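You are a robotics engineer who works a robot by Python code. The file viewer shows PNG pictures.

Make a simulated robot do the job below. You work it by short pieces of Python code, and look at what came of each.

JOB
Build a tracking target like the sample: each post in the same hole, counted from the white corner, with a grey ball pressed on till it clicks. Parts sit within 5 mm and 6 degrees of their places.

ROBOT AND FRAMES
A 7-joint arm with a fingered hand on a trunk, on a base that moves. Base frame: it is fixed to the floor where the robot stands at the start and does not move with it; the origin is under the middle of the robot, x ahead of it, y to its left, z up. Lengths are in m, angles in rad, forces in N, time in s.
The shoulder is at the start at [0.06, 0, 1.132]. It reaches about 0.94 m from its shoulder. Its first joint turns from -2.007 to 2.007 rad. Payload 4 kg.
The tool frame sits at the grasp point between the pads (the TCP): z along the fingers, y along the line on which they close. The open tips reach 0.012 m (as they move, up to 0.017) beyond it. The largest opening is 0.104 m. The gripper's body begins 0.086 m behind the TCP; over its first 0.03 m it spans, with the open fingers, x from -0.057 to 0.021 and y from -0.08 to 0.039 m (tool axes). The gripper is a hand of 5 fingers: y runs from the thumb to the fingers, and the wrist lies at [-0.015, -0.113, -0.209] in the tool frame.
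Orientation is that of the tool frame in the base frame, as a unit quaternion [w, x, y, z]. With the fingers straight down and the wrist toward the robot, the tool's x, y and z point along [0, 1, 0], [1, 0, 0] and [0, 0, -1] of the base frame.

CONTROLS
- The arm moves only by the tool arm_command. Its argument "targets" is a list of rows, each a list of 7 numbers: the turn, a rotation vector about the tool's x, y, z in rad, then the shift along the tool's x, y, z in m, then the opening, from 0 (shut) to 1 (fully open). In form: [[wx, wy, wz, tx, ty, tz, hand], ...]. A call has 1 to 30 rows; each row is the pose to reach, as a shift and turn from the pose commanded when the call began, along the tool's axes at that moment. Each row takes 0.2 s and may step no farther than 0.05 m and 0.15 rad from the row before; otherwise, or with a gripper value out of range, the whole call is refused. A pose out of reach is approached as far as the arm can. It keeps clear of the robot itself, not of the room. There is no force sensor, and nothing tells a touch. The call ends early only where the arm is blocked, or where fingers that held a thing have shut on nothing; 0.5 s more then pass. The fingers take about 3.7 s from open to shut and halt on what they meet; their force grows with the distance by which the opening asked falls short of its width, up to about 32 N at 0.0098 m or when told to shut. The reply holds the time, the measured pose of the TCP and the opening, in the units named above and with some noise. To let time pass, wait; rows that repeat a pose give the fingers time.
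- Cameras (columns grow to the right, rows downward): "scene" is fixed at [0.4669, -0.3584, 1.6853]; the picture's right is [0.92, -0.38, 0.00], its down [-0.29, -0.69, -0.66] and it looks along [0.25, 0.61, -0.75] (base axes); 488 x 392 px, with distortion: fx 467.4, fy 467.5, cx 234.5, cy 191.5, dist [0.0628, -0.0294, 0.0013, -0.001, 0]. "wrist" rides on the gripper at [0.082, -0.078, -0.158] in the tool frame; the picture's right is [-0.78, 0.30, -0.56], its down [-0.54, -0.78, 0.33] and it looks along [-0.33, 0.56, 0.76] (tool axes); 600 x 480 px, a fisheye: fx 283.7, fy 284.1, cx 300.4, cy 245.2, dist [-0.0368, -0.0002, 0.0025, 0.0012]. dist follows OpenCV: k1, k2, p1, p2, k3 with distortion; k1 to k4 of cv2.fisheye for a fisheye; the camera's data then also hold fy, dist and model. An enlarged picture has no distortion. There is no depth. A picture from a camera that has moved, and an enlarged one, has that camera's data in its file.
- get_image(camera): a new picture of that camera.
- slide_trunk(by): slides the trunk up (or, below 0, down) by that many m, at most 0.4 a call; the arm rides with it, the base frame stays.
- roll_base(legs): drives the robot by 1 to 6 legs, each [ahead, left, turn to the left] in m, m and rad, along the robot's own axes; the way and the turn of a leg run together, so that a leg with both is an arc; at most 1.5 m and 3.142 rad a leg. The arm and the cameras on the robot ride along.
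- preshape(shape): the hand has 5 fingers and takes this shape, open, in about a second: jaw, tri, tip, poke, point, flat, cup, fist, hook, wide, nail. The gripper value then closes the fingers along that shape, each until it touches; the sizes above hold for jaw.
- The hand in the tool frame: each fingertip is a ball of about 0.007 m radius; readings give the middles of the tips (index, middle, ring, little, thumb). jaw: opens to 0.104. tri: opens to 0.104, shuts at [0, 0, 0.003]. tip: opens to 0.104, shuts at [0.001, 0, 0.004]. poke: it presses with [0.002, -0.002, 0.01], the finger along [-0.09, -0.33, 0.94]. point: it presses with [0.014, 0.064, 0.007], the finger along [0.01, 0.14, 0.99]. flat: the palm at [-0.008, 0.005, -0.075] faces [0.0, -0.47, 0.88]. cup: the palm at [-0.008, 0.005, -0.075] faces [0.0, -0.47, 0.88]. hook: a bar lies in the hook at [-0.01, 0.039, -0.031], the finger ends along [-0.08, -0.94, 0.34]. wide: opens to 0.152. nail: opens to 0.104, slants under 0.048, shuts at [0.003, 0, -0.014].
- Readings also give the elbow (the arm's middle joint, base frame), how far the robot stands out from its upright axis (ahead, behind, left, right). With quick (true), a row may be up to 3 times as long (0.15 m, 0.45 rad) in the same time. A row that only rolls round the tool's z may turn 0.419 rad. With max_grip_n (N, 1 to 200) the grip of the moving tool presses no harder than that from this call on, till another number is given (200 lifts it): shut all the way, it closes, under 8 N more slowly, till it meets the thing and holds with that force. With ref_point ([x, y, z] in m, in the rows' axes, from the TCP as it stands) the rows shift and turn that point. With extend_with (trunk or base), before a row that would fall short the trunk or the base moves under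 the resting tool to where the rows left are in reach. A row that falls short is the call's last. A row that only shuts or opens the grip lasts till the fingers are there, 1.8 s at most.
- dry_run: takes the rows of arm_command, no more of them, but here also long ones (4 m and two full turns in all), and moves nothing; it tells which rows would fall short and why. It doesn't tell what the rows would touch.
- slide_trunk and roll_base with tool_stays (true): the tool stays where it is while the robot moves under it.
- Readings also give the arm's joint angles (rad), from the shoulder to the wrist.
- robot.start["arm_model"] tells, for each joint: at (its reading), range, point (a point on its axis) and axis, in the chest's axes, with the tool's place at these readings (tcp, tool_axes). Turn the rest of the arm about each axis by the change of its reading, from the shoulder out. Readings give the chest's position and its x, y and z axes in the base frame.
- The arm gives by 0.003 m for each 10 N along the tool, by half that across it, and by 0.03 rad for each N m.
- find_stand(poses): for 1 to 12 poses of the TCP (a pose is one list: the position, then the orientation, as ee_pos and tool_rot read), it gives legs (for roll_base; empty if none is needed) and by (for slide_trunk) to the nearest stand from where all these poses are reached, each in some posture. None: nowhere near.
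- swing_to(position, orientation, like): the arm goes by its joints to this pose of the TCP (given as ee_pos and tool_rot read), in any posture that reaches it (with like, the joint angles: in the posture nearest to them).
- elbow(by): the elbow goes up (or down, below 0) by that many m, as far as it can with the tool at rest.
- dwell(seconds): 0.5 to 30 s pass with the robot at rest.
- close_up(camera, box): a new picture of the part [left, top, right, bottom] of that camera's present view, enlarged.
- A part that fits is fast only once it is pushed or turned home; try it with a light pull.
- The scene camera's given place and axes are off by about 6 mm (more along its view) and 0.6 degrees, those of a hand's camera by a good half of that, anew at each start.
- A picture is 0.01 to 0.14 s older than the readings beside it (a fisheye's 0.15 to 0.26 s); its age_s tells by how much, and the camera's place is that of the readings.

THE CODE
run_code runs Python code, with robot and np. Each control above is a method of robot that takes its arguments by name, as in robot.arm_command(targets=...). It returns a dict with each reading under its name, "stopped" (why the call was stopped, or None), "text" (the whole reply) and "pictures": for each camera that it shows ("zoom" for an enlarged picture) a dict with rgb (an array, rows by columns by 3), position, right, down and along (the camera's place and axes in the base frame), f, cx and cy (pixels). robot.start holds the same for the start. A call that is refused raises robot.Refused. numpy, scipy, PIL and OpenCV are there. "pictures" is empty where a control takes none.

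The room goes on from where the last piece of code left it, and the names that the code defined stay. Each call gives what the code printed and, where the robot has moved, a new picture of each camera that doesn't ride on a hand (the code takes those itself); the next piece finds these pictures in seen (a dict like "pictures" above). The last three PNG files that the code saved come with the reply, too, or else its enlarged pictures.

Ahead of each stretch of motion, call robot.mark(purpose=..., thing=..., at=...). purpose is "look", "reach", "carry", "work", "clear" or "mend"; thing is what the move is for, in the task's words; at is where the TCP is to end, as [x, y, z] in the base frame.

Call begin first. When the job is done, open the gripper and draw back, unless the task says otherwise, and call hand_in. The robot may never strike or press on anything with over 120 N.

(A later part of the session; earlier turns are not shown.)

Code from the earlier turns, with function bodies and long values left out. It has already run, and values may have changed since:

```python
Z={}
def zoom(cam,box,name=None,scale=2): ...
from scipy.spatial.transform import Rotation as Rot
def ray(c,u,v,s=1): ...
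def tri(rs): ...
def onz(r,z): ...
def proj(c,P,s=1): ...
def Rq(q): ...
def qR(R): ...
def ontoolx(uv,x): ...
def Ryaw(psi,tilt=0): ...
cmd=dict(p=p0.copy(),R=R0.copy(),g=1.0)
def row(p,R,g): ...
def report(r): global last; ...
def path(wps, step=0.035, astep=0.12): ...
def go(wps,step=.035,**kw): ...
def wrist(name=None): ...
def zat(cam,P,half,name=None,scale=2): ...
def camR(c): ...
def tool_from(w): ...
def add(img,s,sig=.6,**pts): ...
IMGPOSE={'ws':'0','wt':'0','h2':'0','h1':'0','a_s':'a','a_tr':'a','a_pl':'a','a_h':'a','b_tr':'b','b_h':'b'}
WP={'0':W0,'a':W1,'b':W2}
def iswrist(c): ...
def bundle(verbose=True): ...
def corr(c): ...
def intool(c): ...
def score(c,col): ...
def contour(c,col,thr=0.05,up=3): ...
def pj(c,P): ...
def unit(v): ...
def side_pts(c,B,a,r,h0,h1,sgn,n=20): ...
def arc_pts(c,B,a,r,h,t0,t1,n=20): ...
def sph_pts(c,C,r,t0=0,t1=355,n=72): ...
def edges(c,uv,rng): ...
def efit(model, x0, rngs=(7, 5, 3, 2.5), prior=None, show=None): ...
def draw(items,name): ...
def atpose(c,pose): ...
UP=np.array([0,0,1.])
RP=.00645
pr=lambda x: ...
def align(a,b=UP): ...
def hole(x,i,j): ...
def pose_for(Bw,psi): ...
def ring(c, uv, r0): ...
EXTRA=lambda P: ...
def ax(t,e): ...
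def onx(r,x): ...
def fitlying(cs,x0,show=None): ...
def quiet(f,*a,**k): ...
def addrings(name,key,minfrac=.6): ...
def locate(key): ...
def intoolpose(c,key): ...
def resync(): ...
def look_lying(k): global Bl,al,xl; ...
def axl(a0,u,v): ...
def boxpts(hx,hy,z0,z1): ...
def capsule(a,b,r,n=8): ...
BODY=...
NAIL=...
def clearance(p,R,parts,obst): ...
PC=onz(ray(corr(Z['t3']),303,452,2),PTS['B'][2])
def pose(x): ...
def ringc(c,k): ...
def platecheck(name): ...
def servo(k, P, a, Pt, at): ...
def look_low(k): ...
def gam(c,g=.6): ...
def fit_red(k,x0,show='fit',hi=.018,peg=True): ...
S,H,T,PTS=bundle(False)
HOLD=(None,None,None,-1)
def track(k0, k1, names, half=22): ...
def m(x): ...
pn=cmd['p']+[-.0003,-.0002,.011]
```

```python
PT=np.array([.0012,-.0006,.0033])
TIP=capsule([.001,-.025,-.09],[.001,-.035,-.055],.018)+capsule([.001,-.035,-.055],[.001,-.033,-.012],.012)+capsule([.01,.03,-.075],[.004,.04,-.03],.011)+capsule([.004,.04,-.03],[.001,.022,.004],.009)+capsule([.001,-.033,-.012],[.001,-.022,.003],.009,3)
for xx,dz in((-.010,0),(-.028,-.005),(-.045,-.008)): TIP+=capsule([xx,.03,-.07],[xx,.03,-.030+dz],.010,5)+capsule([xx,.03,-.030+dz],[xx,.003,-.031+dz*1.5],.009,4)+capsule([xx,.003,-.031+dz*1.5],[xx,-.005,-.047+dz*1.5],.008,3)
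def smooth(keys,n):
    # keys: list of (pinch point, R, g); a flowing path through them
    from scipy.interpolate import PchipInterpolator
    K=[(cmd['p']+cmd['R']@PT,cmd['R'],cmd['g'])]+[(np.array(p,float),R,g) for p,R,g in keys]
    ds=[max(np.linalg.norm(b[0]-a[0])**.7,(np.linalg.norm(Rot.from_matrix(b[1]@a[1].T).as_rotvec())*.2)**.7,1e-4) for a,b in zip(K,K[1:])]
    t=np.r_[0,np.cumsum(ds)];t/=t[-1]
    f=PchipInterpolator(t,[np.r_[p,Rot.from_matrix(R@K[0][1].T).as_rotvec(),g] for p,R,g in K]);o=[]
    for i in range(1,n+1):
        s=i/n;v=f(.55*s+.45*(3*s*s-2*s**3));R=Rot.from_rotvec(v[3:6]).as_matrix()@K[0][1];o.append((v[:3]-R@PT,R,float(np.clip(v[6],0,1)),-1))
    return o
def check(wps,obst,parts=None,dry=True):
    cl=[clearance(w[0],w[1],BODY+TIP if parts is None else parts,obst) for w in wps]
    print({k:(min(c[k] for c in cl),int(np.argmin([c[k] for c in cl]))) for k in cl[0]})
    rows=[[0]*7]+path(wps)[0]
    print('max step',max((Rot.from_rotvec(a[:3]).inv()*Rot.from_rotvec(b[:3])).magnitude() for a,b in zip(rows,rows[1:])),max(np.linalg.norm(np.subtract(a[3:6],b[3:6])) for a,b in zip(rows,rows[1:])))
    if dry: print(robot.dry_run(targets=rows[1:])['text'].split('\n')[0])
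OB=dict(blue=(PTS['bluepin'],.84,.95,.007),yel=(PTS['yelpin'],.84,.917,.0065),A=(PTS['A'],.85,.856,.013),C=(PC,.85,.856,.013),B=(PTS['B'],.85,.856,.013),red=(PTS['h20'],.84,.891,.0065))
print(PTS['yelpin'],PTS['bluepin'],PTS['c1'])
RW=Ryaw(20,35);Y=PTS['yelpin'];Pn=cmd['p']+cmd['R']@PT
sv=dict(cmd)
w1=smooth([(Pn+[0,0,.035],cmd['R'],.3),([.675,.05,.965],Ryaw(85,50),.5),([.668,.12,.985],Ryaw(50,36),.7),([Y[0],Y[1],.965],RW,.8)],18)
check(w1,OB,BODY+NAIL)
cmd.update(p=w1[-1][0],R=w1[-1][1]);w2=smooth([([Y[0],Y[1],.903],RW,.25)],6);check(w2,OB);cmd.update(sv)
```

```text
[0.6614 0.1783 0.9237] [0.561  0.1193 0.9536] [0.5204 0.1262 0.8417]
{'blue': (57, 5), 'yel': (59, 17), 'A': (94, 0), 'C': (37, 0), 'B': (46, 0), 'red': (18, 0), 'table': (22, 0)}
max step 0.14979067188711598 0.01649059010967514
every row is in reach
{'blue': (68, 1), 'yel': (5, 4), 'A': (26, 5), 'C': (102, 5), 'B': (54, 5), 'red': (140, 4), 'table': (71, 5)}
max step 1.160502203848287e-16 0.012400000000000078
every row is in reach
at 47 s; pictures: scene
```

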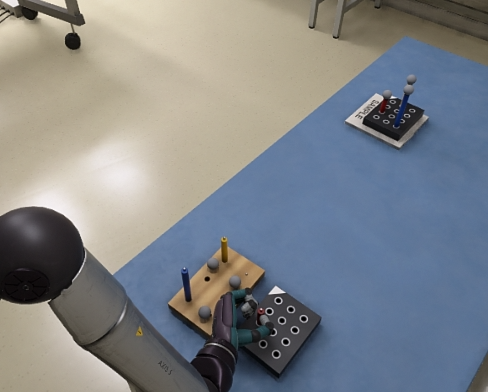

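```python
w1=smooth([(Pn+[0,0,.035],cmd['R'],.3),([.675,.05,.965],Ryaw(85,50),.55),([.668,.12,.98],Ryaw(50,36),.8),([Y[0],Y[1],.96],RW,1.)],20)
robot.mark(purpose='clear',thing='red post',at=list(map(float,w1[3][0])))
robot.mark(purpose='reach',thing='yellow post',at=list(map(float,np.array([Y[0],Y[1],.903])-RW@PT)))
go(w1)
r=robot.preshape(shape='tip');cmd['g']=1.;report(r)
w2=smooth([([Y[0],Y[1],.903],RW,.24)],10)
go(w2+[HOLD,HOLD,HOLD])
def look(k,sP,wh=62,sh=42,full=False):
    WP[k]=wrist('w' if full else None)
    Z[k+'_W']=zoom('wrist',[130,130,400,400],k+'_W')
    Z[k+'_w']=zat('wrist',sP,wh,k+'_w')
    u,v=proj(corr(robot.start['pictures']['scene']),sP);v=min(v,392-sh*.8)
    Z[k+'_s']=zoom('scene',[int(u-sh),int(v-sh*.8),int(u+sh),int(v+sh*.8)],k+'_s')
    for s in 'wWs': IMGPOSE[k+'_'+s]=k
look('y1',[Y[0],Y[1],.885],70)
```

```text
t 52.5 stopped None pos [0.6631, 0.1774, 0.9635] err mm [ 1.4889 -1.9266  0.1085] roterr deg [-0.301  -0.1982 -0.1546] w 0.1015
 tips [[-0.0003, 0.0565, 0.0034], [-0.0081, -0.0038, -0.0469], [-0.0252, -0.007, -0.056], [-0.0349, -0.009, -0.0618], [0.0004, -0.0595, 0.0017]] q [-0.887, 0.902, -0.62, 1.482, -0.588, 0.326, 0.571]
t 53.4 stopped None pos [0.6631, 0.1773, 0.9635] err mm [ 1.4889 -2.0266  0.1085] roterr deg [-0.301  -0.1982 -0.1546] w 0.1015
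 tips [[-0.0003, 0.0565, 0.0034], [-0.0081, -0.0038, -0.0469], [-0.0252, -0.007, -0.056], [-0.0349, -0.009, -0.0618], [0.0004, -0.0595, 0.0017]] q [-0.885, 0.902, -0.62, 1.482, -0.588, 0.326, 0.571]
t 56.0 stopped None pos [0.6617, 0.1795, 0.9075] err mm [0.0889 0.1734 1.1085] roterr deg [-0.301  -0.1982 -0.1546] w 0.0244
 tips [[-0.0003, 0.02, 0.0042], [-0.0081, -0.0038, -0.0469], [-0.0252, -0.007, -0.056], [-0.0357, -0.0081, -0.0616], [0.0005, -0.0193, 0.0032]] q [-0.92, 1.045, -0.674, 1.475, -0.571, 0.237, 0.668]
at 56 s; pictures: scene, y1_W.png, y1_w.png, y1_s.png
```

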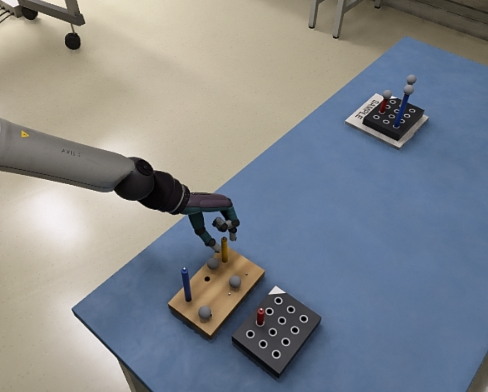

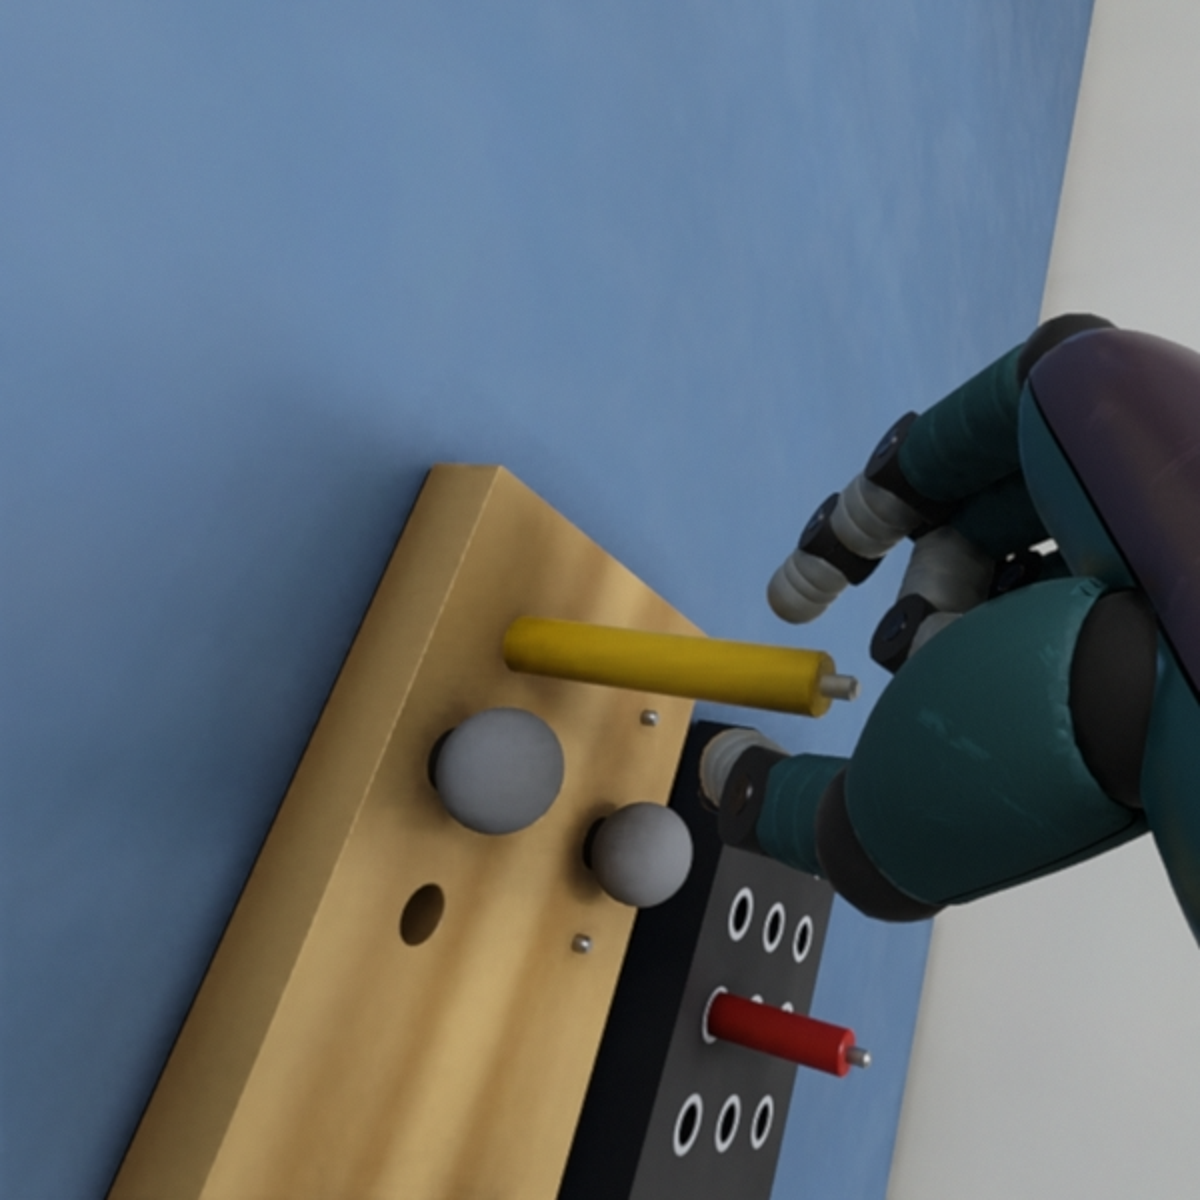

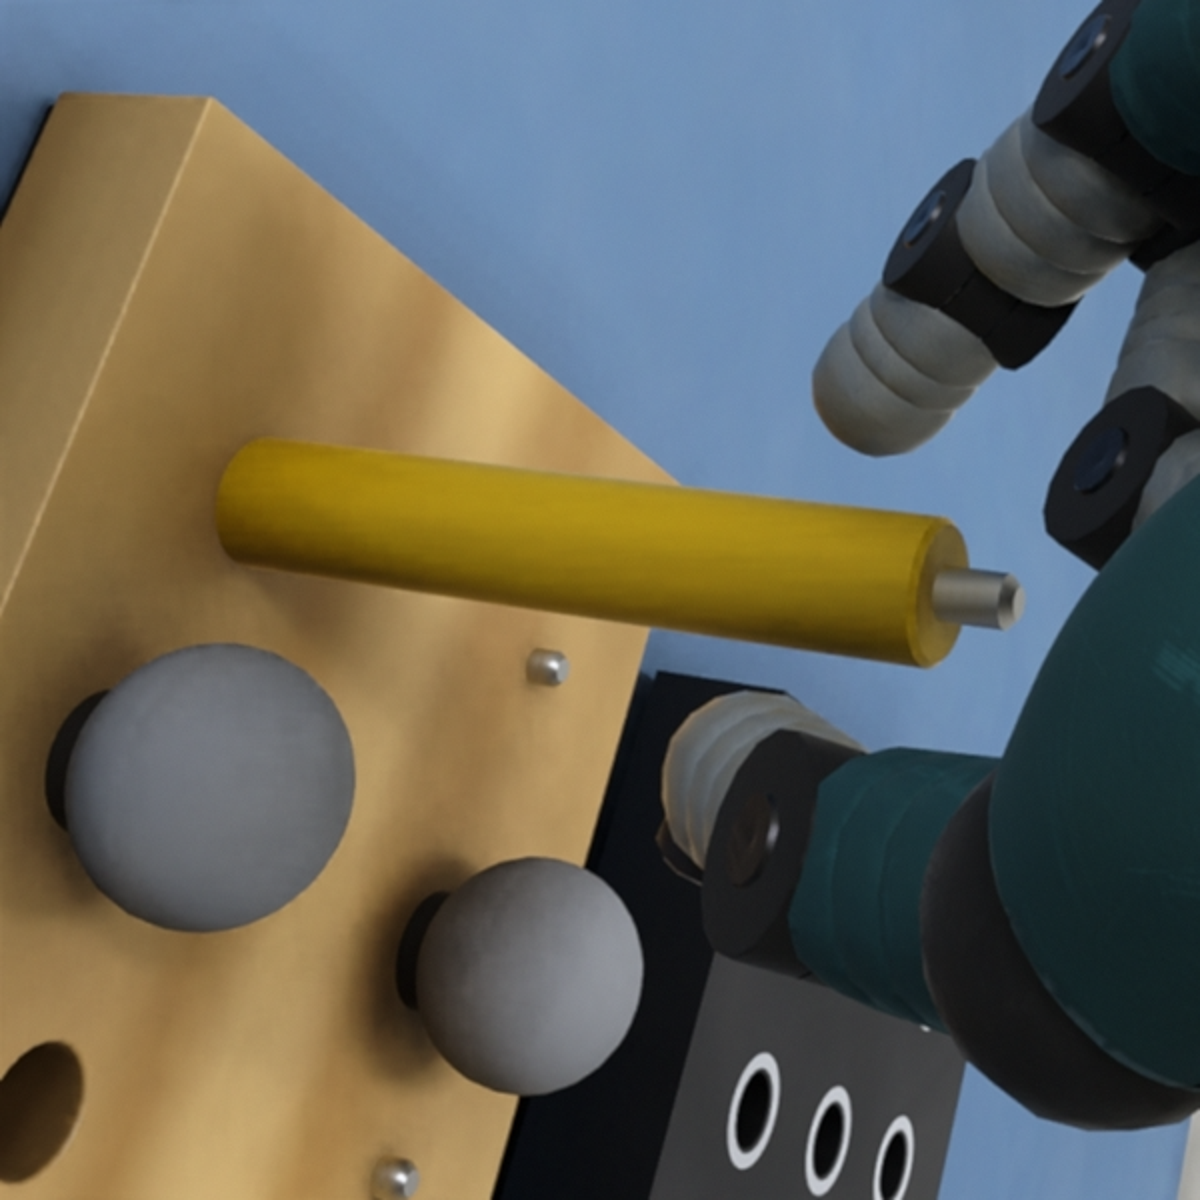

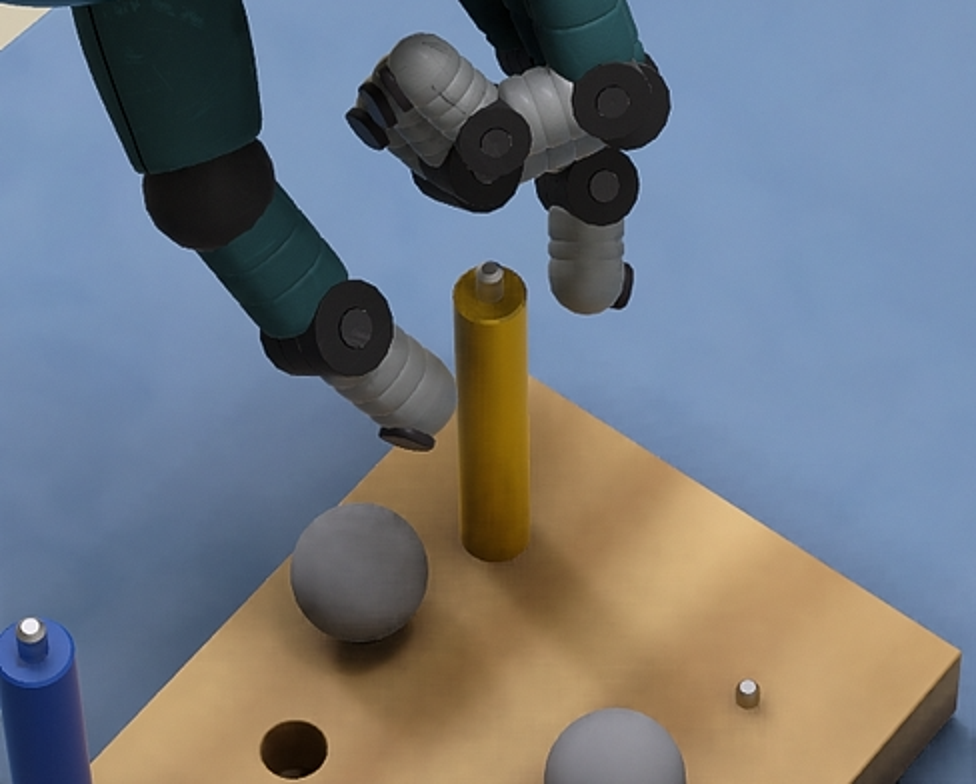

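```python
RB=.0125
def addball(name,key,n,t0=0,t1=355):
    c=atpose(Z[name],T[key]) if key in T else corr(Z[name]);w=unit(PTS[n]-c['position']);e1=unit(np.cross(w,UP));e2=np.cross(w,e1)
    x=quiet(efit,lambda x:[(c,sph_pts(c,PTS[n]+x[0]*e1+x[1]*e2,x[2],t0,t1))],[0,0,RB],rngs=(8,6,4,2.5,2))
    print(name,n,x*1e3);add(name,1,.5,**{n:pj(c,PTS[n]+x[0]*e1+x[1]*e2)[0]})
k='y1'
add('y1_W',2,.5,h10=(741,913),h11=(774,927),h12=(803,938),h30=(688,1125),h31=(728,1123),h32=(763,1122));add('y1_w',2,.6,c4=(210,97),yelpin=(1015,601))
locate(k);addball('y1_w',k,'A',-130,130);addball('y1_w',k,'B',-130,130);p,R=locate(k)
gam(Z['y1_s'],.7)
cw=atpose(Z['y1_w'],T[k]);cs=corr(Z['y1_s'])
def m(x):
    B=x[:3];a=unit([x[3],x[4],1]);L=x[5];r=x[6];o=[]
    for c in(cw,cs): o+=[(c,side_pts(c,B,a,r,.003,L-.003,s,30)) for s in(1,-1)]+[(c,arc_pts(c,B,a,r,0,-70,70)),(c,arc_pts(c,B,a,r-.0002,L-.0003,100,135,8)),(c,arc_pts(c,B,a,r-.0002,L-.0003,225,260,8))]
    return o
x=efit(m,[Y[0],Y[1],.8415,0,0,.075,RP]);By=x[:3];ay=unit([x[3],x[4],1]);its=m(x)
mi=lambda x:[(cw,sph_pts(cw,x[:3],x[3],60,200,30)),(cs,sph_pts(cs,x[:3],x[3],60,180,30))]
mt=lambda x:[(cw,sph_pts(cw,x[:3],x[3],170,270,30)),(cs,sph_pts(cs,x[:3],x[3],-50,50,30))]
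xi=efit(mi,[*(p+R@[.0005,.0195,.003]),.0064],rngs=(6,4,3,2));xt=efit(mt,[*(p+R@[.0005,-.0195,.0025]),.0074],rngs=(6,4,3,2))
print('index',R.T@(xi[:3]-p),'thumb',R.T@(xt[:3]-p))
mb=lambda x:[(cw,sph_pts(cw,x[:3],x[3],-130,130)),(cs,sph_pts(cs,x[:3],x[3])),(cw,arc_pts(cw,x[:3],UP,x[4],-x[5],-85,85))]
xb=efit(mb,[*PTS['A'],RB,.0064,.014])
draw(its+mi(xi)+mt(xt)+mb(xb),'fit')
Rh=Ryaw(20)
mid=(xi[:3]*.53+xt[:3]*.47);G=By+ay*(mid[2]-By[2]);print('post - pinch (visual)',Rh.T@(G-mid)*1e3,' (reading)',Rh.T@(G-p-R@PT)*1e3,'index-thumb',Rh.T@(xi[:3]-xt[:3])*1e3)
```

```text
locate y1 vs reading [-0.6806  0.0149  0.9526] [-0.1168 -0.025  -0.0081] rms 0.45 vs cmd [ 0.5597 -0.6641  0.8263]
y1_w A [ 0.0745 -0.1903 12.4467]
y1_w B [ 0.0018 -0.0391 12.4719]
locate y1 vs reading [-0.768   0.123   0.9544] [-0.12   -0.0767 -0.02  ] rms 0.52 vs cmd [ 0.4724 -0.556   0.8282]
fit [ 0.6614  0.1781  0.8419 -0.0013 -0.0002  0.0751  0.0064] sd(1px) [0.1055 0.0914 0.1186 2.0841 1.9621 0.1637 0.0338] med 0.26 n 192
fit [0.682  0.1839 0.904  0.0067] sd(1px) [0.1946 0.1498 0.1329 0.1814] med 0.19 n 60
fit [0.6441 0.1703 0.9046 0.0077] sd(1px) [0.2615 0.1834 0.3955 0.2359] med 0.35 n 60
index [0.0004 0.0204 0.0038] thumb [-0.0001 -0.0198  0.0032]
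fit [0.6325 0.1711 0.8554 0.0125 0.0066 0.0135] sd(1px) [0.0454 0.053  0.0643 0.0287 0.1886 0.2477] med 0.1 n 163
post - pinch (visual) [ 1.5548 -2.4296  0.0001]  (reading) [ 0.577  -0.3043 -0.4445] index-thumb [-0.1964 40.1838  0.6307]
at 56 s; pictures: fit.png
```

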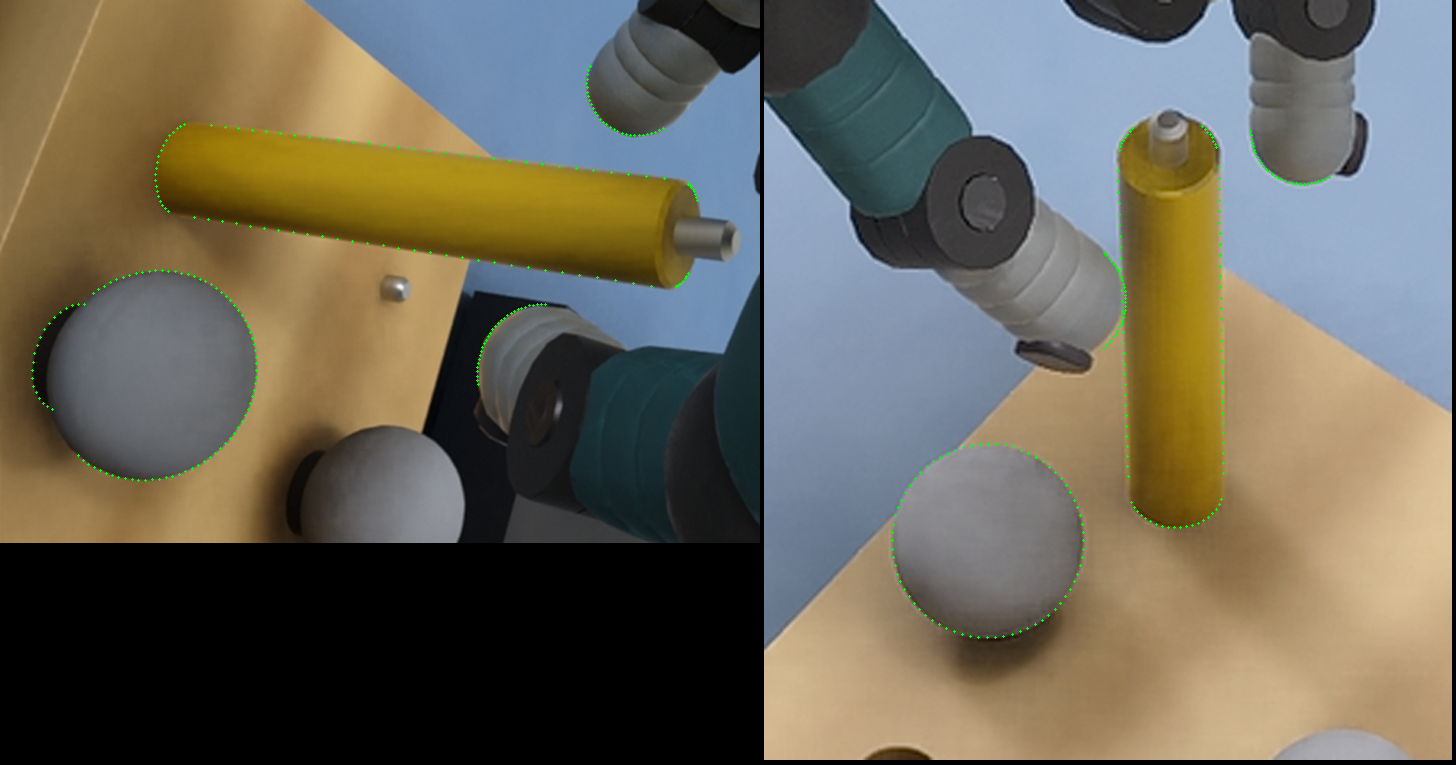

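```python
pg=cmd['p']+Rh@[.0011,-.0003,0]
robot.mark(purpose='reach',thing='yellow post',at=list(map(float,pg)))
go([(pg,None,.18,-2),(None,None,0),HOLD],max_grip_n=5)
look('y2',[Y[0],Y[1],.885],70)
```

```text
t 57.7 stopped None pos [0.6607, 0.1811, 0.9074] err mm [-0.253   0.8423  1.0085] roterr deg [-0.301  -0.1982 -0.1546] w 0.0141
 tips [[0.001, 0.0109, 0.0021], [-0.0081, -0.0039, -0.0562], [-0.0257, -0.0062, -0.063], [-0.0354, -0.0069, -0.068], [-0.0004, -0.0131, 0.0022]] q [-0.923, 1.047, -0.675, 1.475, -0.569, 0.237, 0.67]
at 58 s; pictures: scene, y2_W.png, y2_w.png, y2_s.png
```

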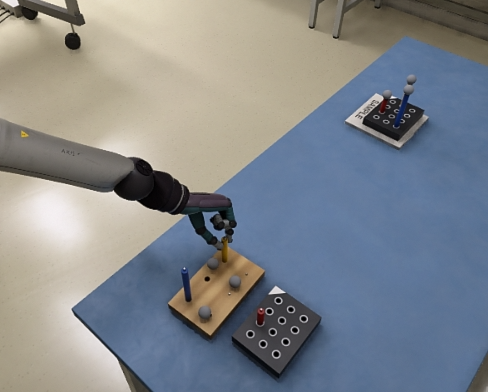

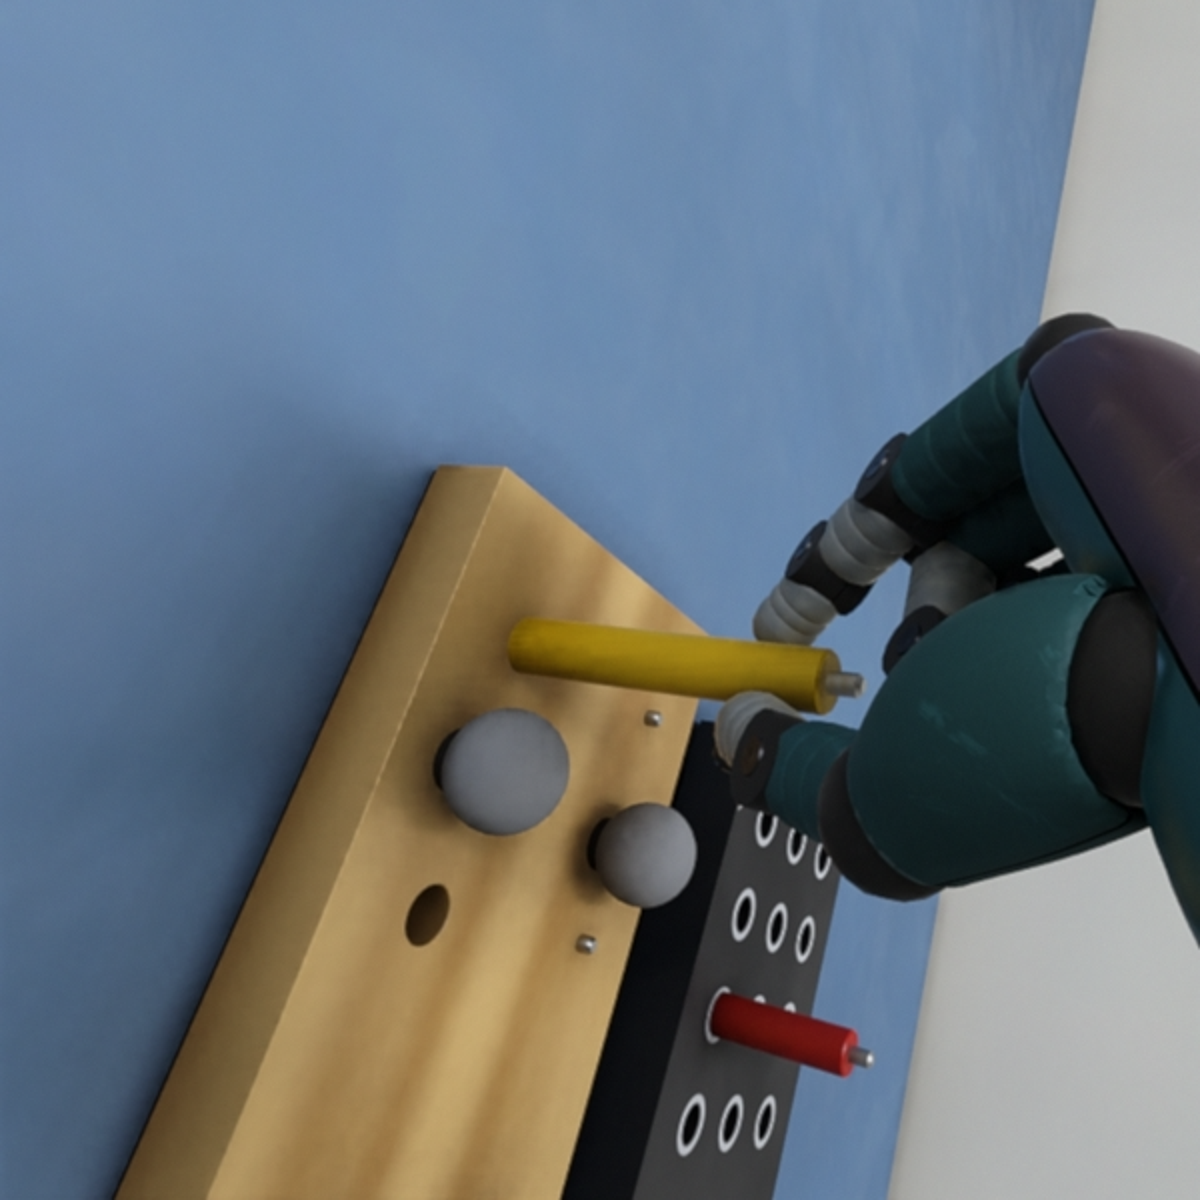

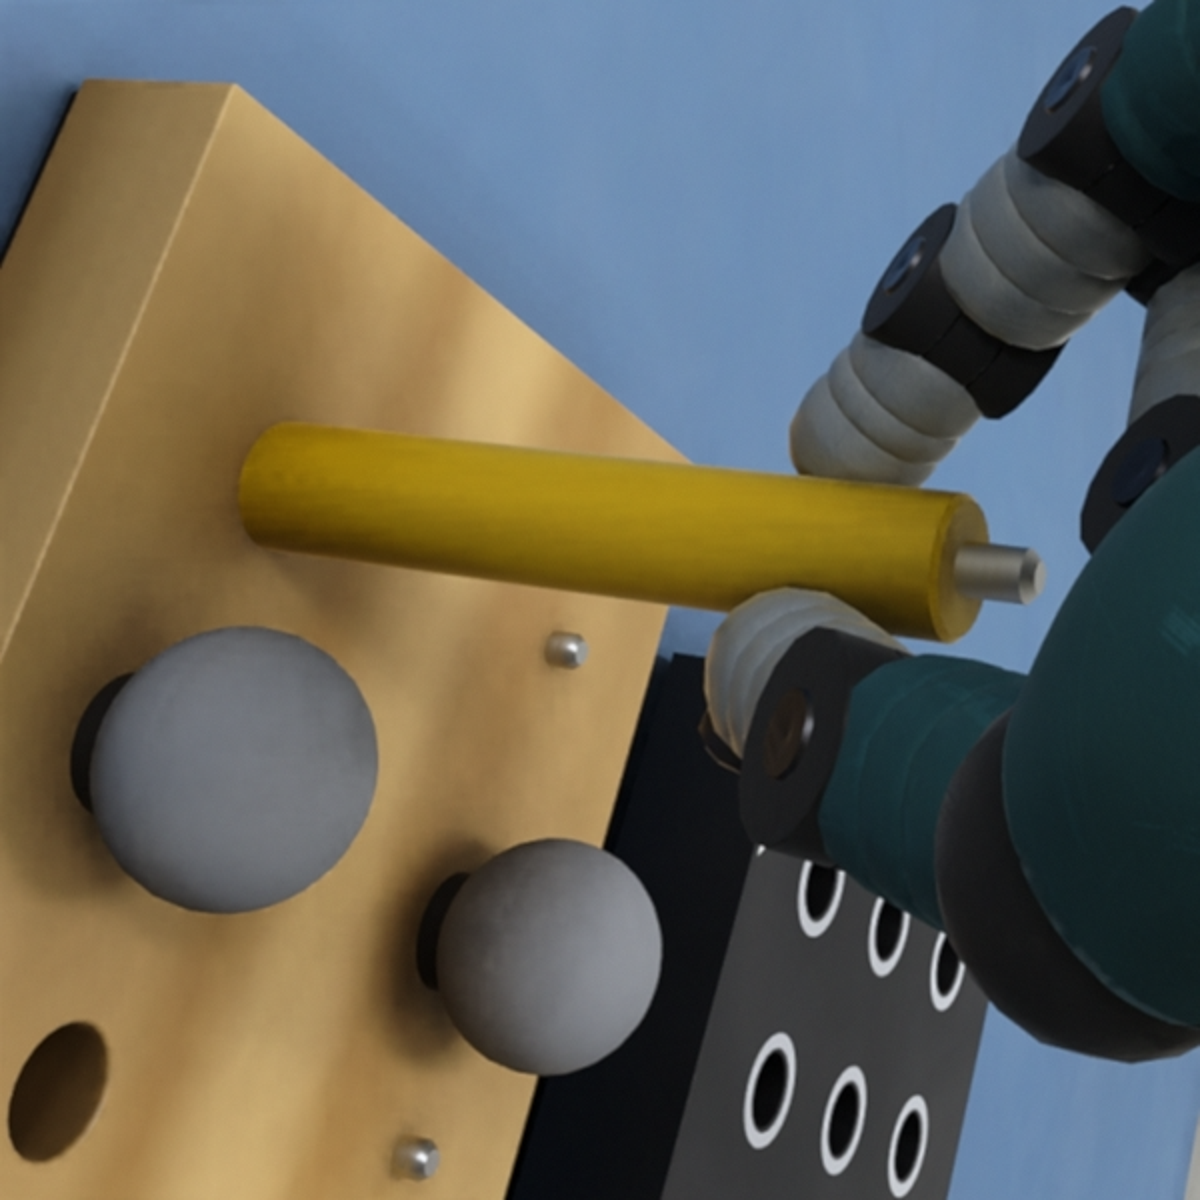

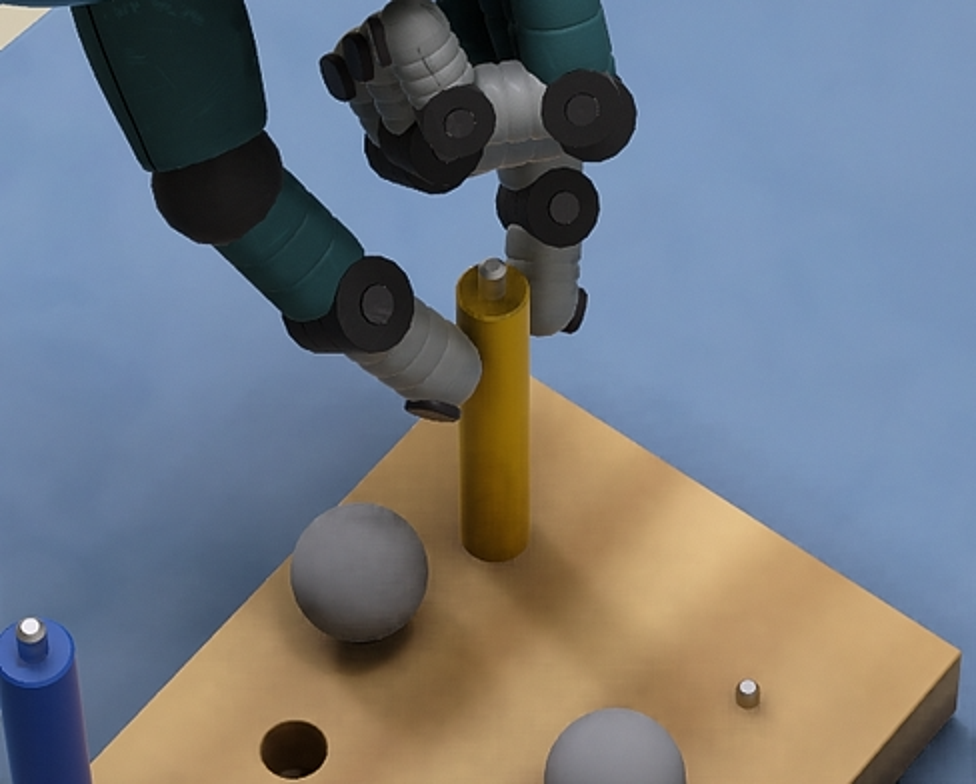

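```python
hy=PTS['h01']
robot.mark(purpose='carry',thing='yellow post',at=list(map(float,hy+[0,0,.062]-RW@PT)))
go([(pg+[0,0,.002],None,0,-1),(pg+[0,0,.010],None,0,-2),HOLD])
look('y3',[Y[0],Y[1],.895],70)
def fit_held(k,L,x0,show=None):
    ct=intool(Z[k+'_w']);a0=RW.T@UP
    def m(x):
        B=x[:3];a=axl(a0,*x[3:5]);r=.0064
        return [(ct,side_pts(ct,B,a,r,.003,L-.028,s,30)) for s in(1,-1)]+[(ct,arc_pts(ct,B,a,r,0,-70,70)),(ct,arc_pts(ct,B,a,r-.0002,L-.0003,95,135,10)),(ct,arc_pts(ct,B,a,r-.0002,L-.0003,225,265,10))]
    return efit(m,x0,show=show)
x2=fit_held('y2',.075,[*(RW.T@(By-T['y1'][0]-Rh@[.001,-.0003,0])),0,0]);x3=fit_held('y3',.075,x2)
```

```text
t 58.8 stopped None pos [0.6621, 0.1793, 0.9175] err mm [ 1.147  -0.9577  1.1085] roterr deg [-0.301  -0.1982 -0.1546] w 0.0138
 tips [[0.0007, 0.0127, 0.0026], [-0.0085, -0.0021, -0.0558], [-0.0257, -0.0062, -0.063], [-0.0369, -0.0053, -0.0693], [-0.0004, -0.0131, 0.0022]] q [-0.92, 1.021, -0.668, 1.48, -0.572, 0.251, 0.653]
fit [ 0.0364 -0.0006  0.0537 -0.0099 -0.0134] sd(1px) [ 0.1137  0.2415  0.7296 13.0488  6.4373] med 0.19 n 100
fit [ 0.0368 -0.0015  0.0535 -0.0119 -0.0285] sd(1px) [ 0.1208  0.215   0.6781 12.2106  6.3824] med 0.19 n 100
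at 59 s; pictures: scene, y3_W.png, y3_w.png, y3_s.png
```

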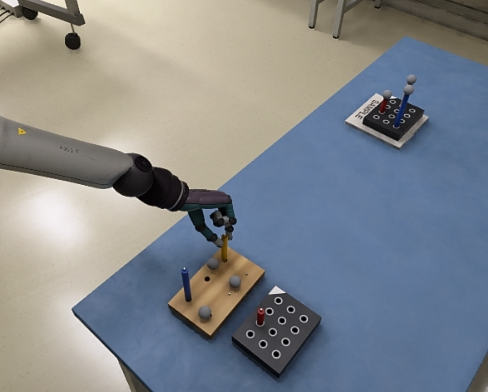

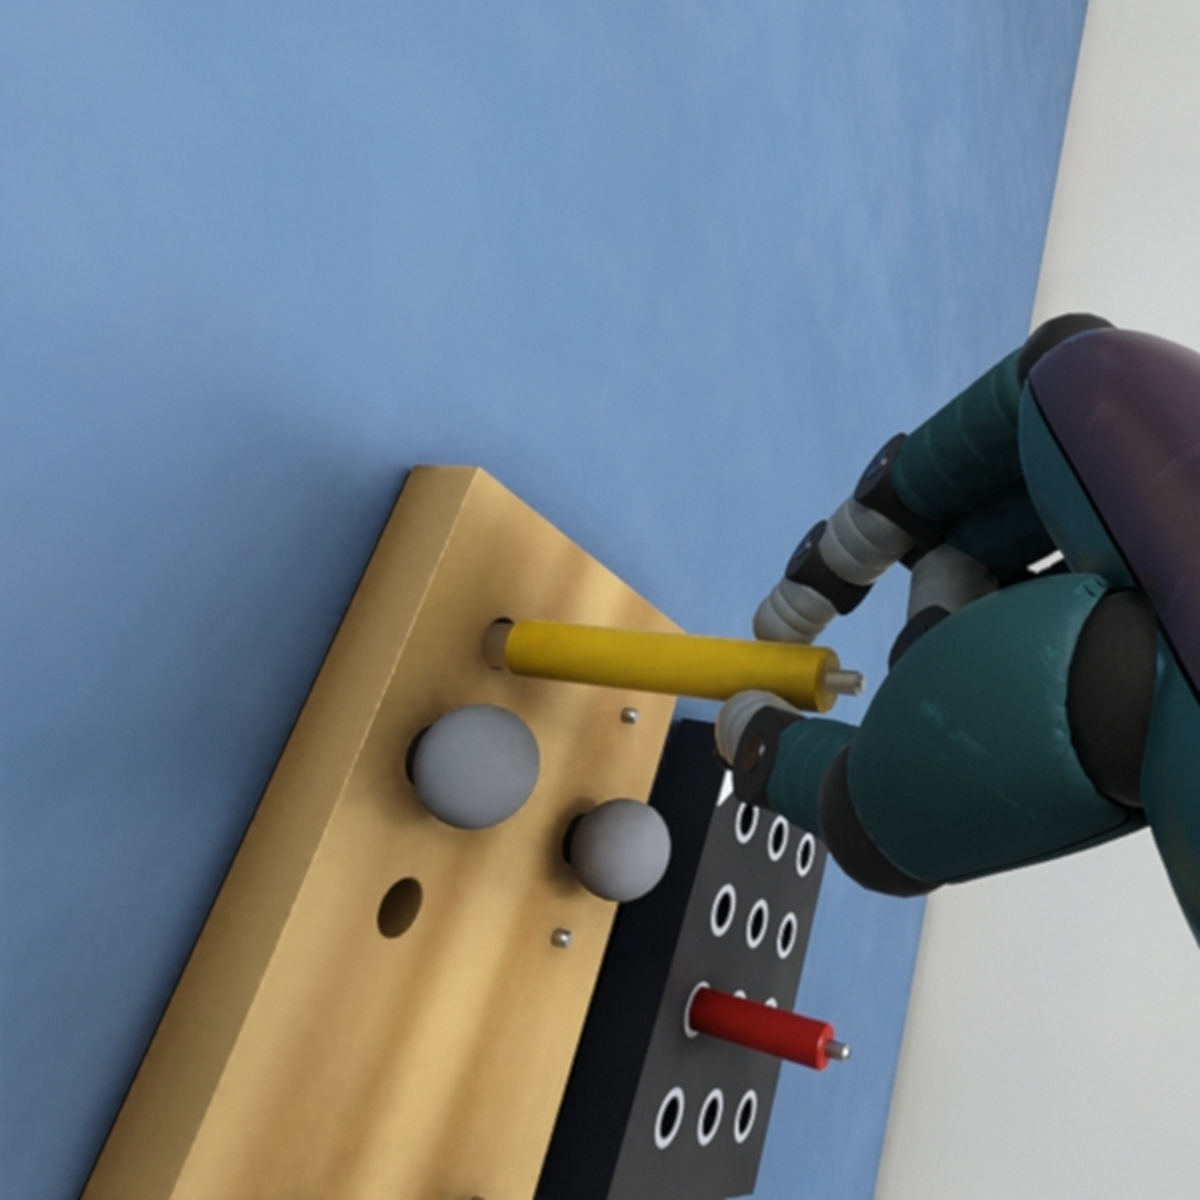

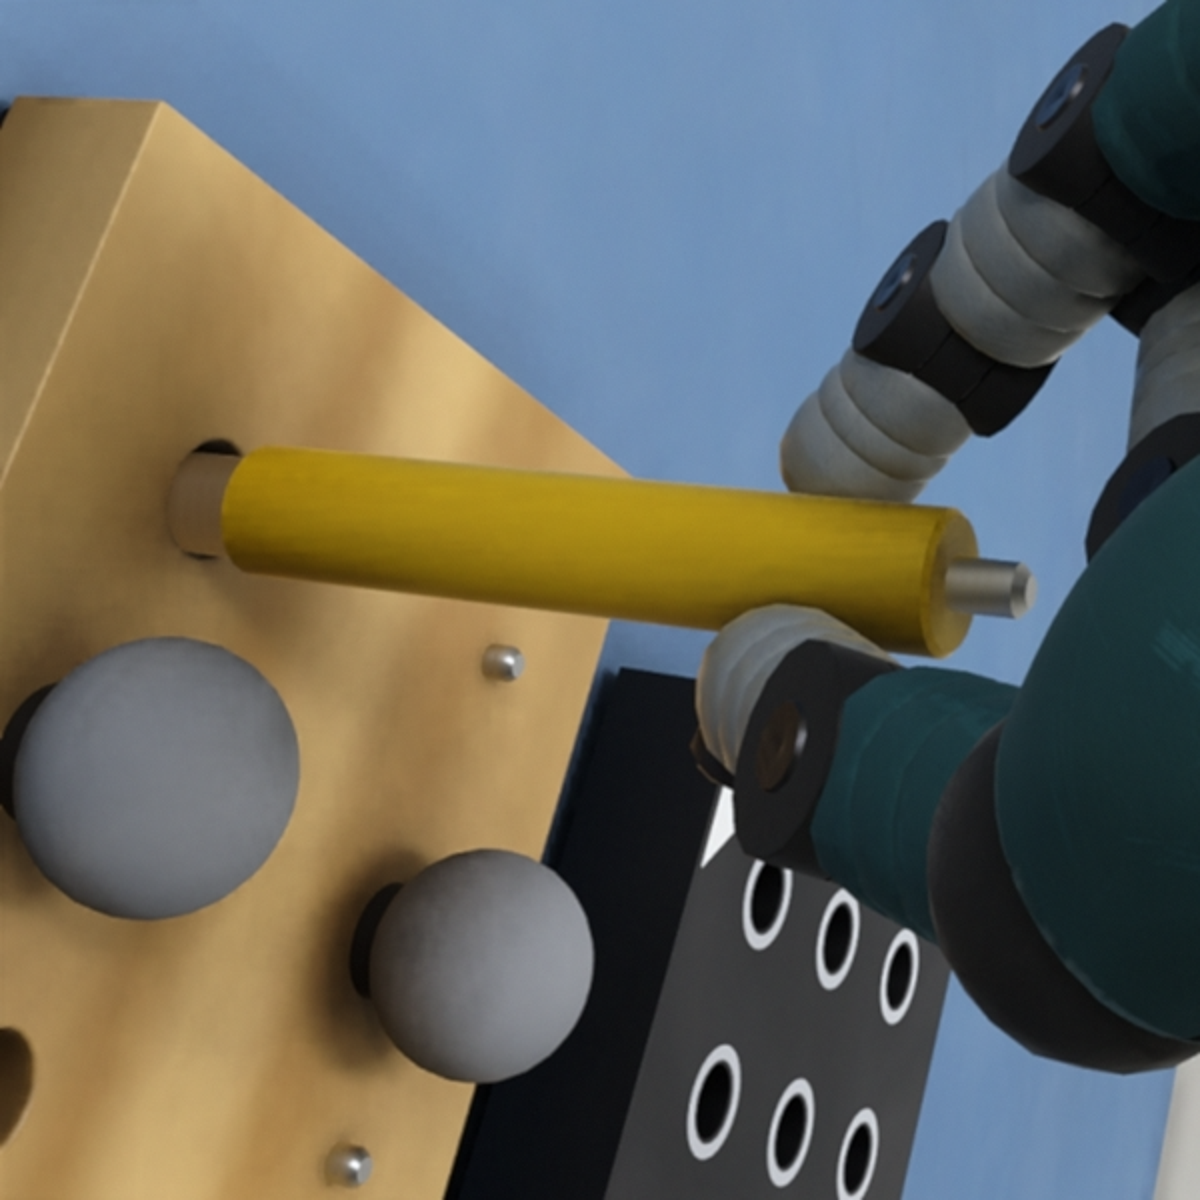

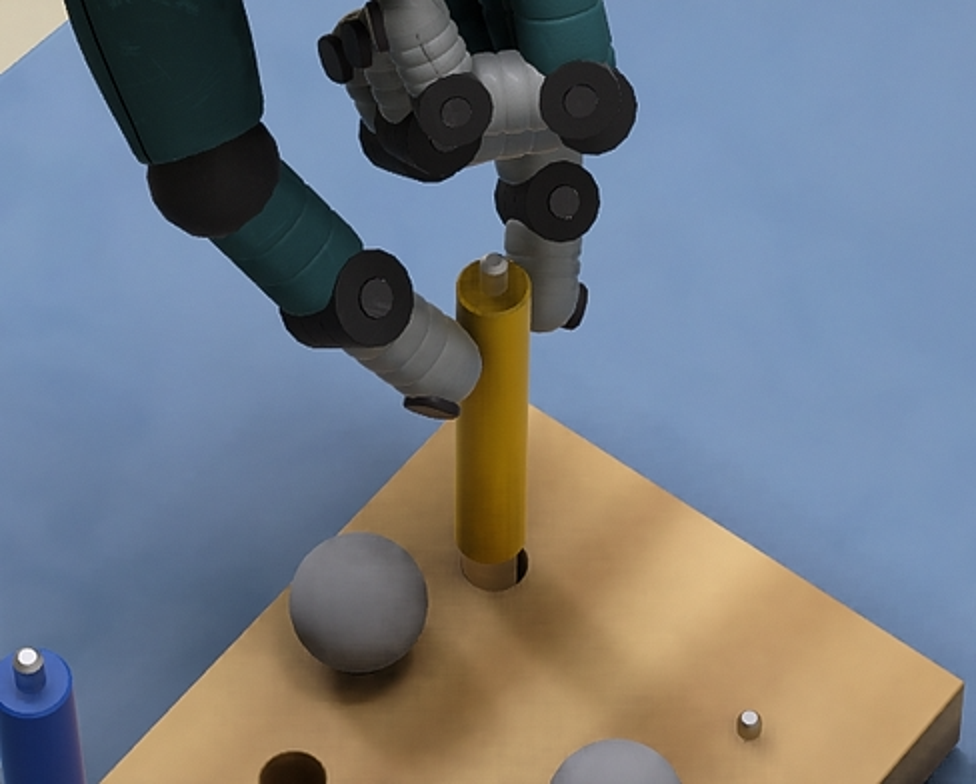

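```python
go([(pg+[0,0,.022],None,0,-3),HOLD])
k='y4';WP[k]=wrist();Z[k+'_w']=zat('wrist',[Y[0],Y[1],.905],70,k+'_w')
x4=fit_held('y4',.075,x3)
```

```text
t 59.8 stopped None pos [0.6628, 0.1805, 0.9279] err mm [ 1.847   0.2423 -0.4915] roterr deg [-0.301  -0.1982 -0.1546] w 0.0114
 tips [[0.0004, 0.0122, 0.0041], [-0.0085, -0.0021, -0.0558], [-0.0254, -0.0052, -0.0634], [-0.0369, -0.0053, -0.0693], [0.0008, -0.0121, 0.0024]] q [-0.911, 0.991, -0.656, 1.48, -0.574, 0.269, 0.632]
fit [ 0.0362 -0.0015  0.0542 -0.0013 -0.0297] sd(1px) [ 0.1095  0.1983  0.6311 10.9671  5.8663] med 0.1 n 100
at 60 s; pictures: scene, y4_w.png
```

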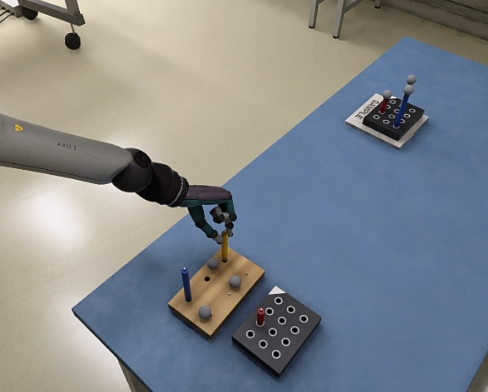

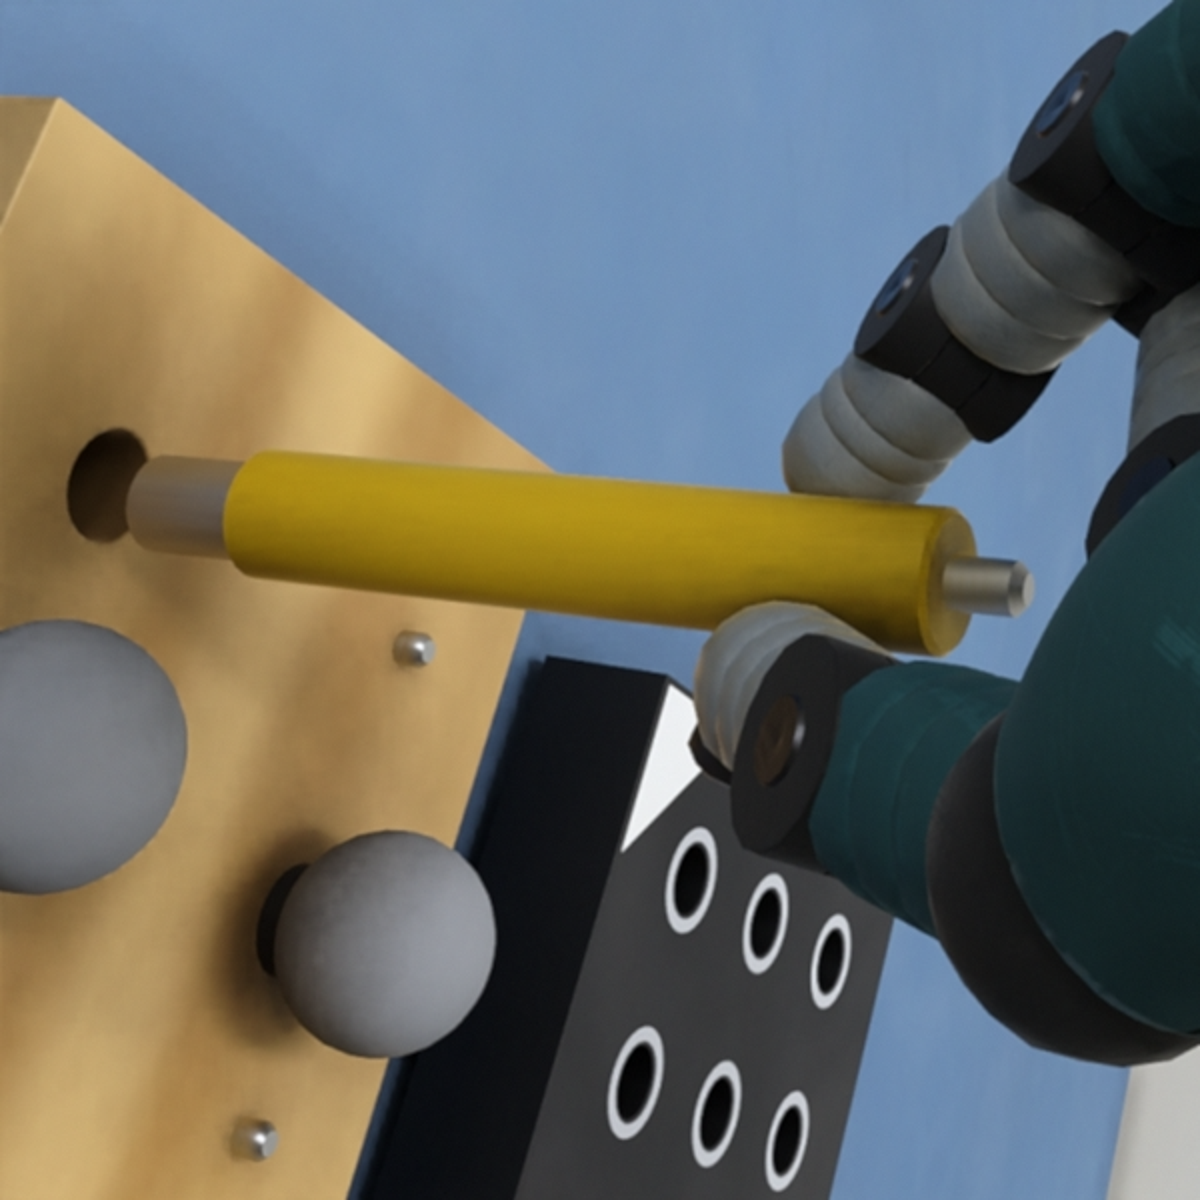

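```python
held=dict(B=x4[:3].copy(),a=axl(RW.T@UP,*x4[3:5]))
Rp=align(RW@held['a'])@RW;BIAS=np.array([.0008,-.0005,.0006])
def pinch_for(tipP,R): return np.array(tipP)-R@(held['B']-.015*held['a'])+R@PT-BIAS
Pn=cmd['p']+cmd['R']@PT
w=smooth([(Pn+[.012,-.018,.024],RW,0),(pinch_for(hy+[-.006,.014,.028],Rp),Rp,0),(pinch_for(hy+[0,0,.011],Rp),Rp,0),(pinch_for(hy+[0,0,.004],Rp),Rp,0)],14)
OB.pop('yel');check(w,OB,dry=False)
go(w+[HOLD])
look('y5',hy+[0,0,.04],80)
```

```text
{'blue': (55, 13), 'A': (55, 0), 'C': (114, 5), 'B': (72, 5), 'red': (37, 13), 'table': (94, 13)}
max step 0.006745137767133996 0.026005425243441856
t 63.1 stopped None pos [0.7394, 0.0221, 0.9279] err mm [ 1.381  -1.0044 -0.886 ] roterr deg [-0.0389  0.005  -0.1812] w 0.0125
 tips [[0.0004, 0.0111, 0.004], [-0.0085, -0.0021, -0.0558], [-0.0254, -0.0052, -0.0634], [-0.0369, -0.0053, -0.0693], [0.0008, -0.0121, 0.0024]] q [-0.49, 0.993, -0.538, 1.398, -0.606, 0.073, 0.396]
at 63 s; pictures: scene, y5_W.png, y5_w.png, y5_s.png
```

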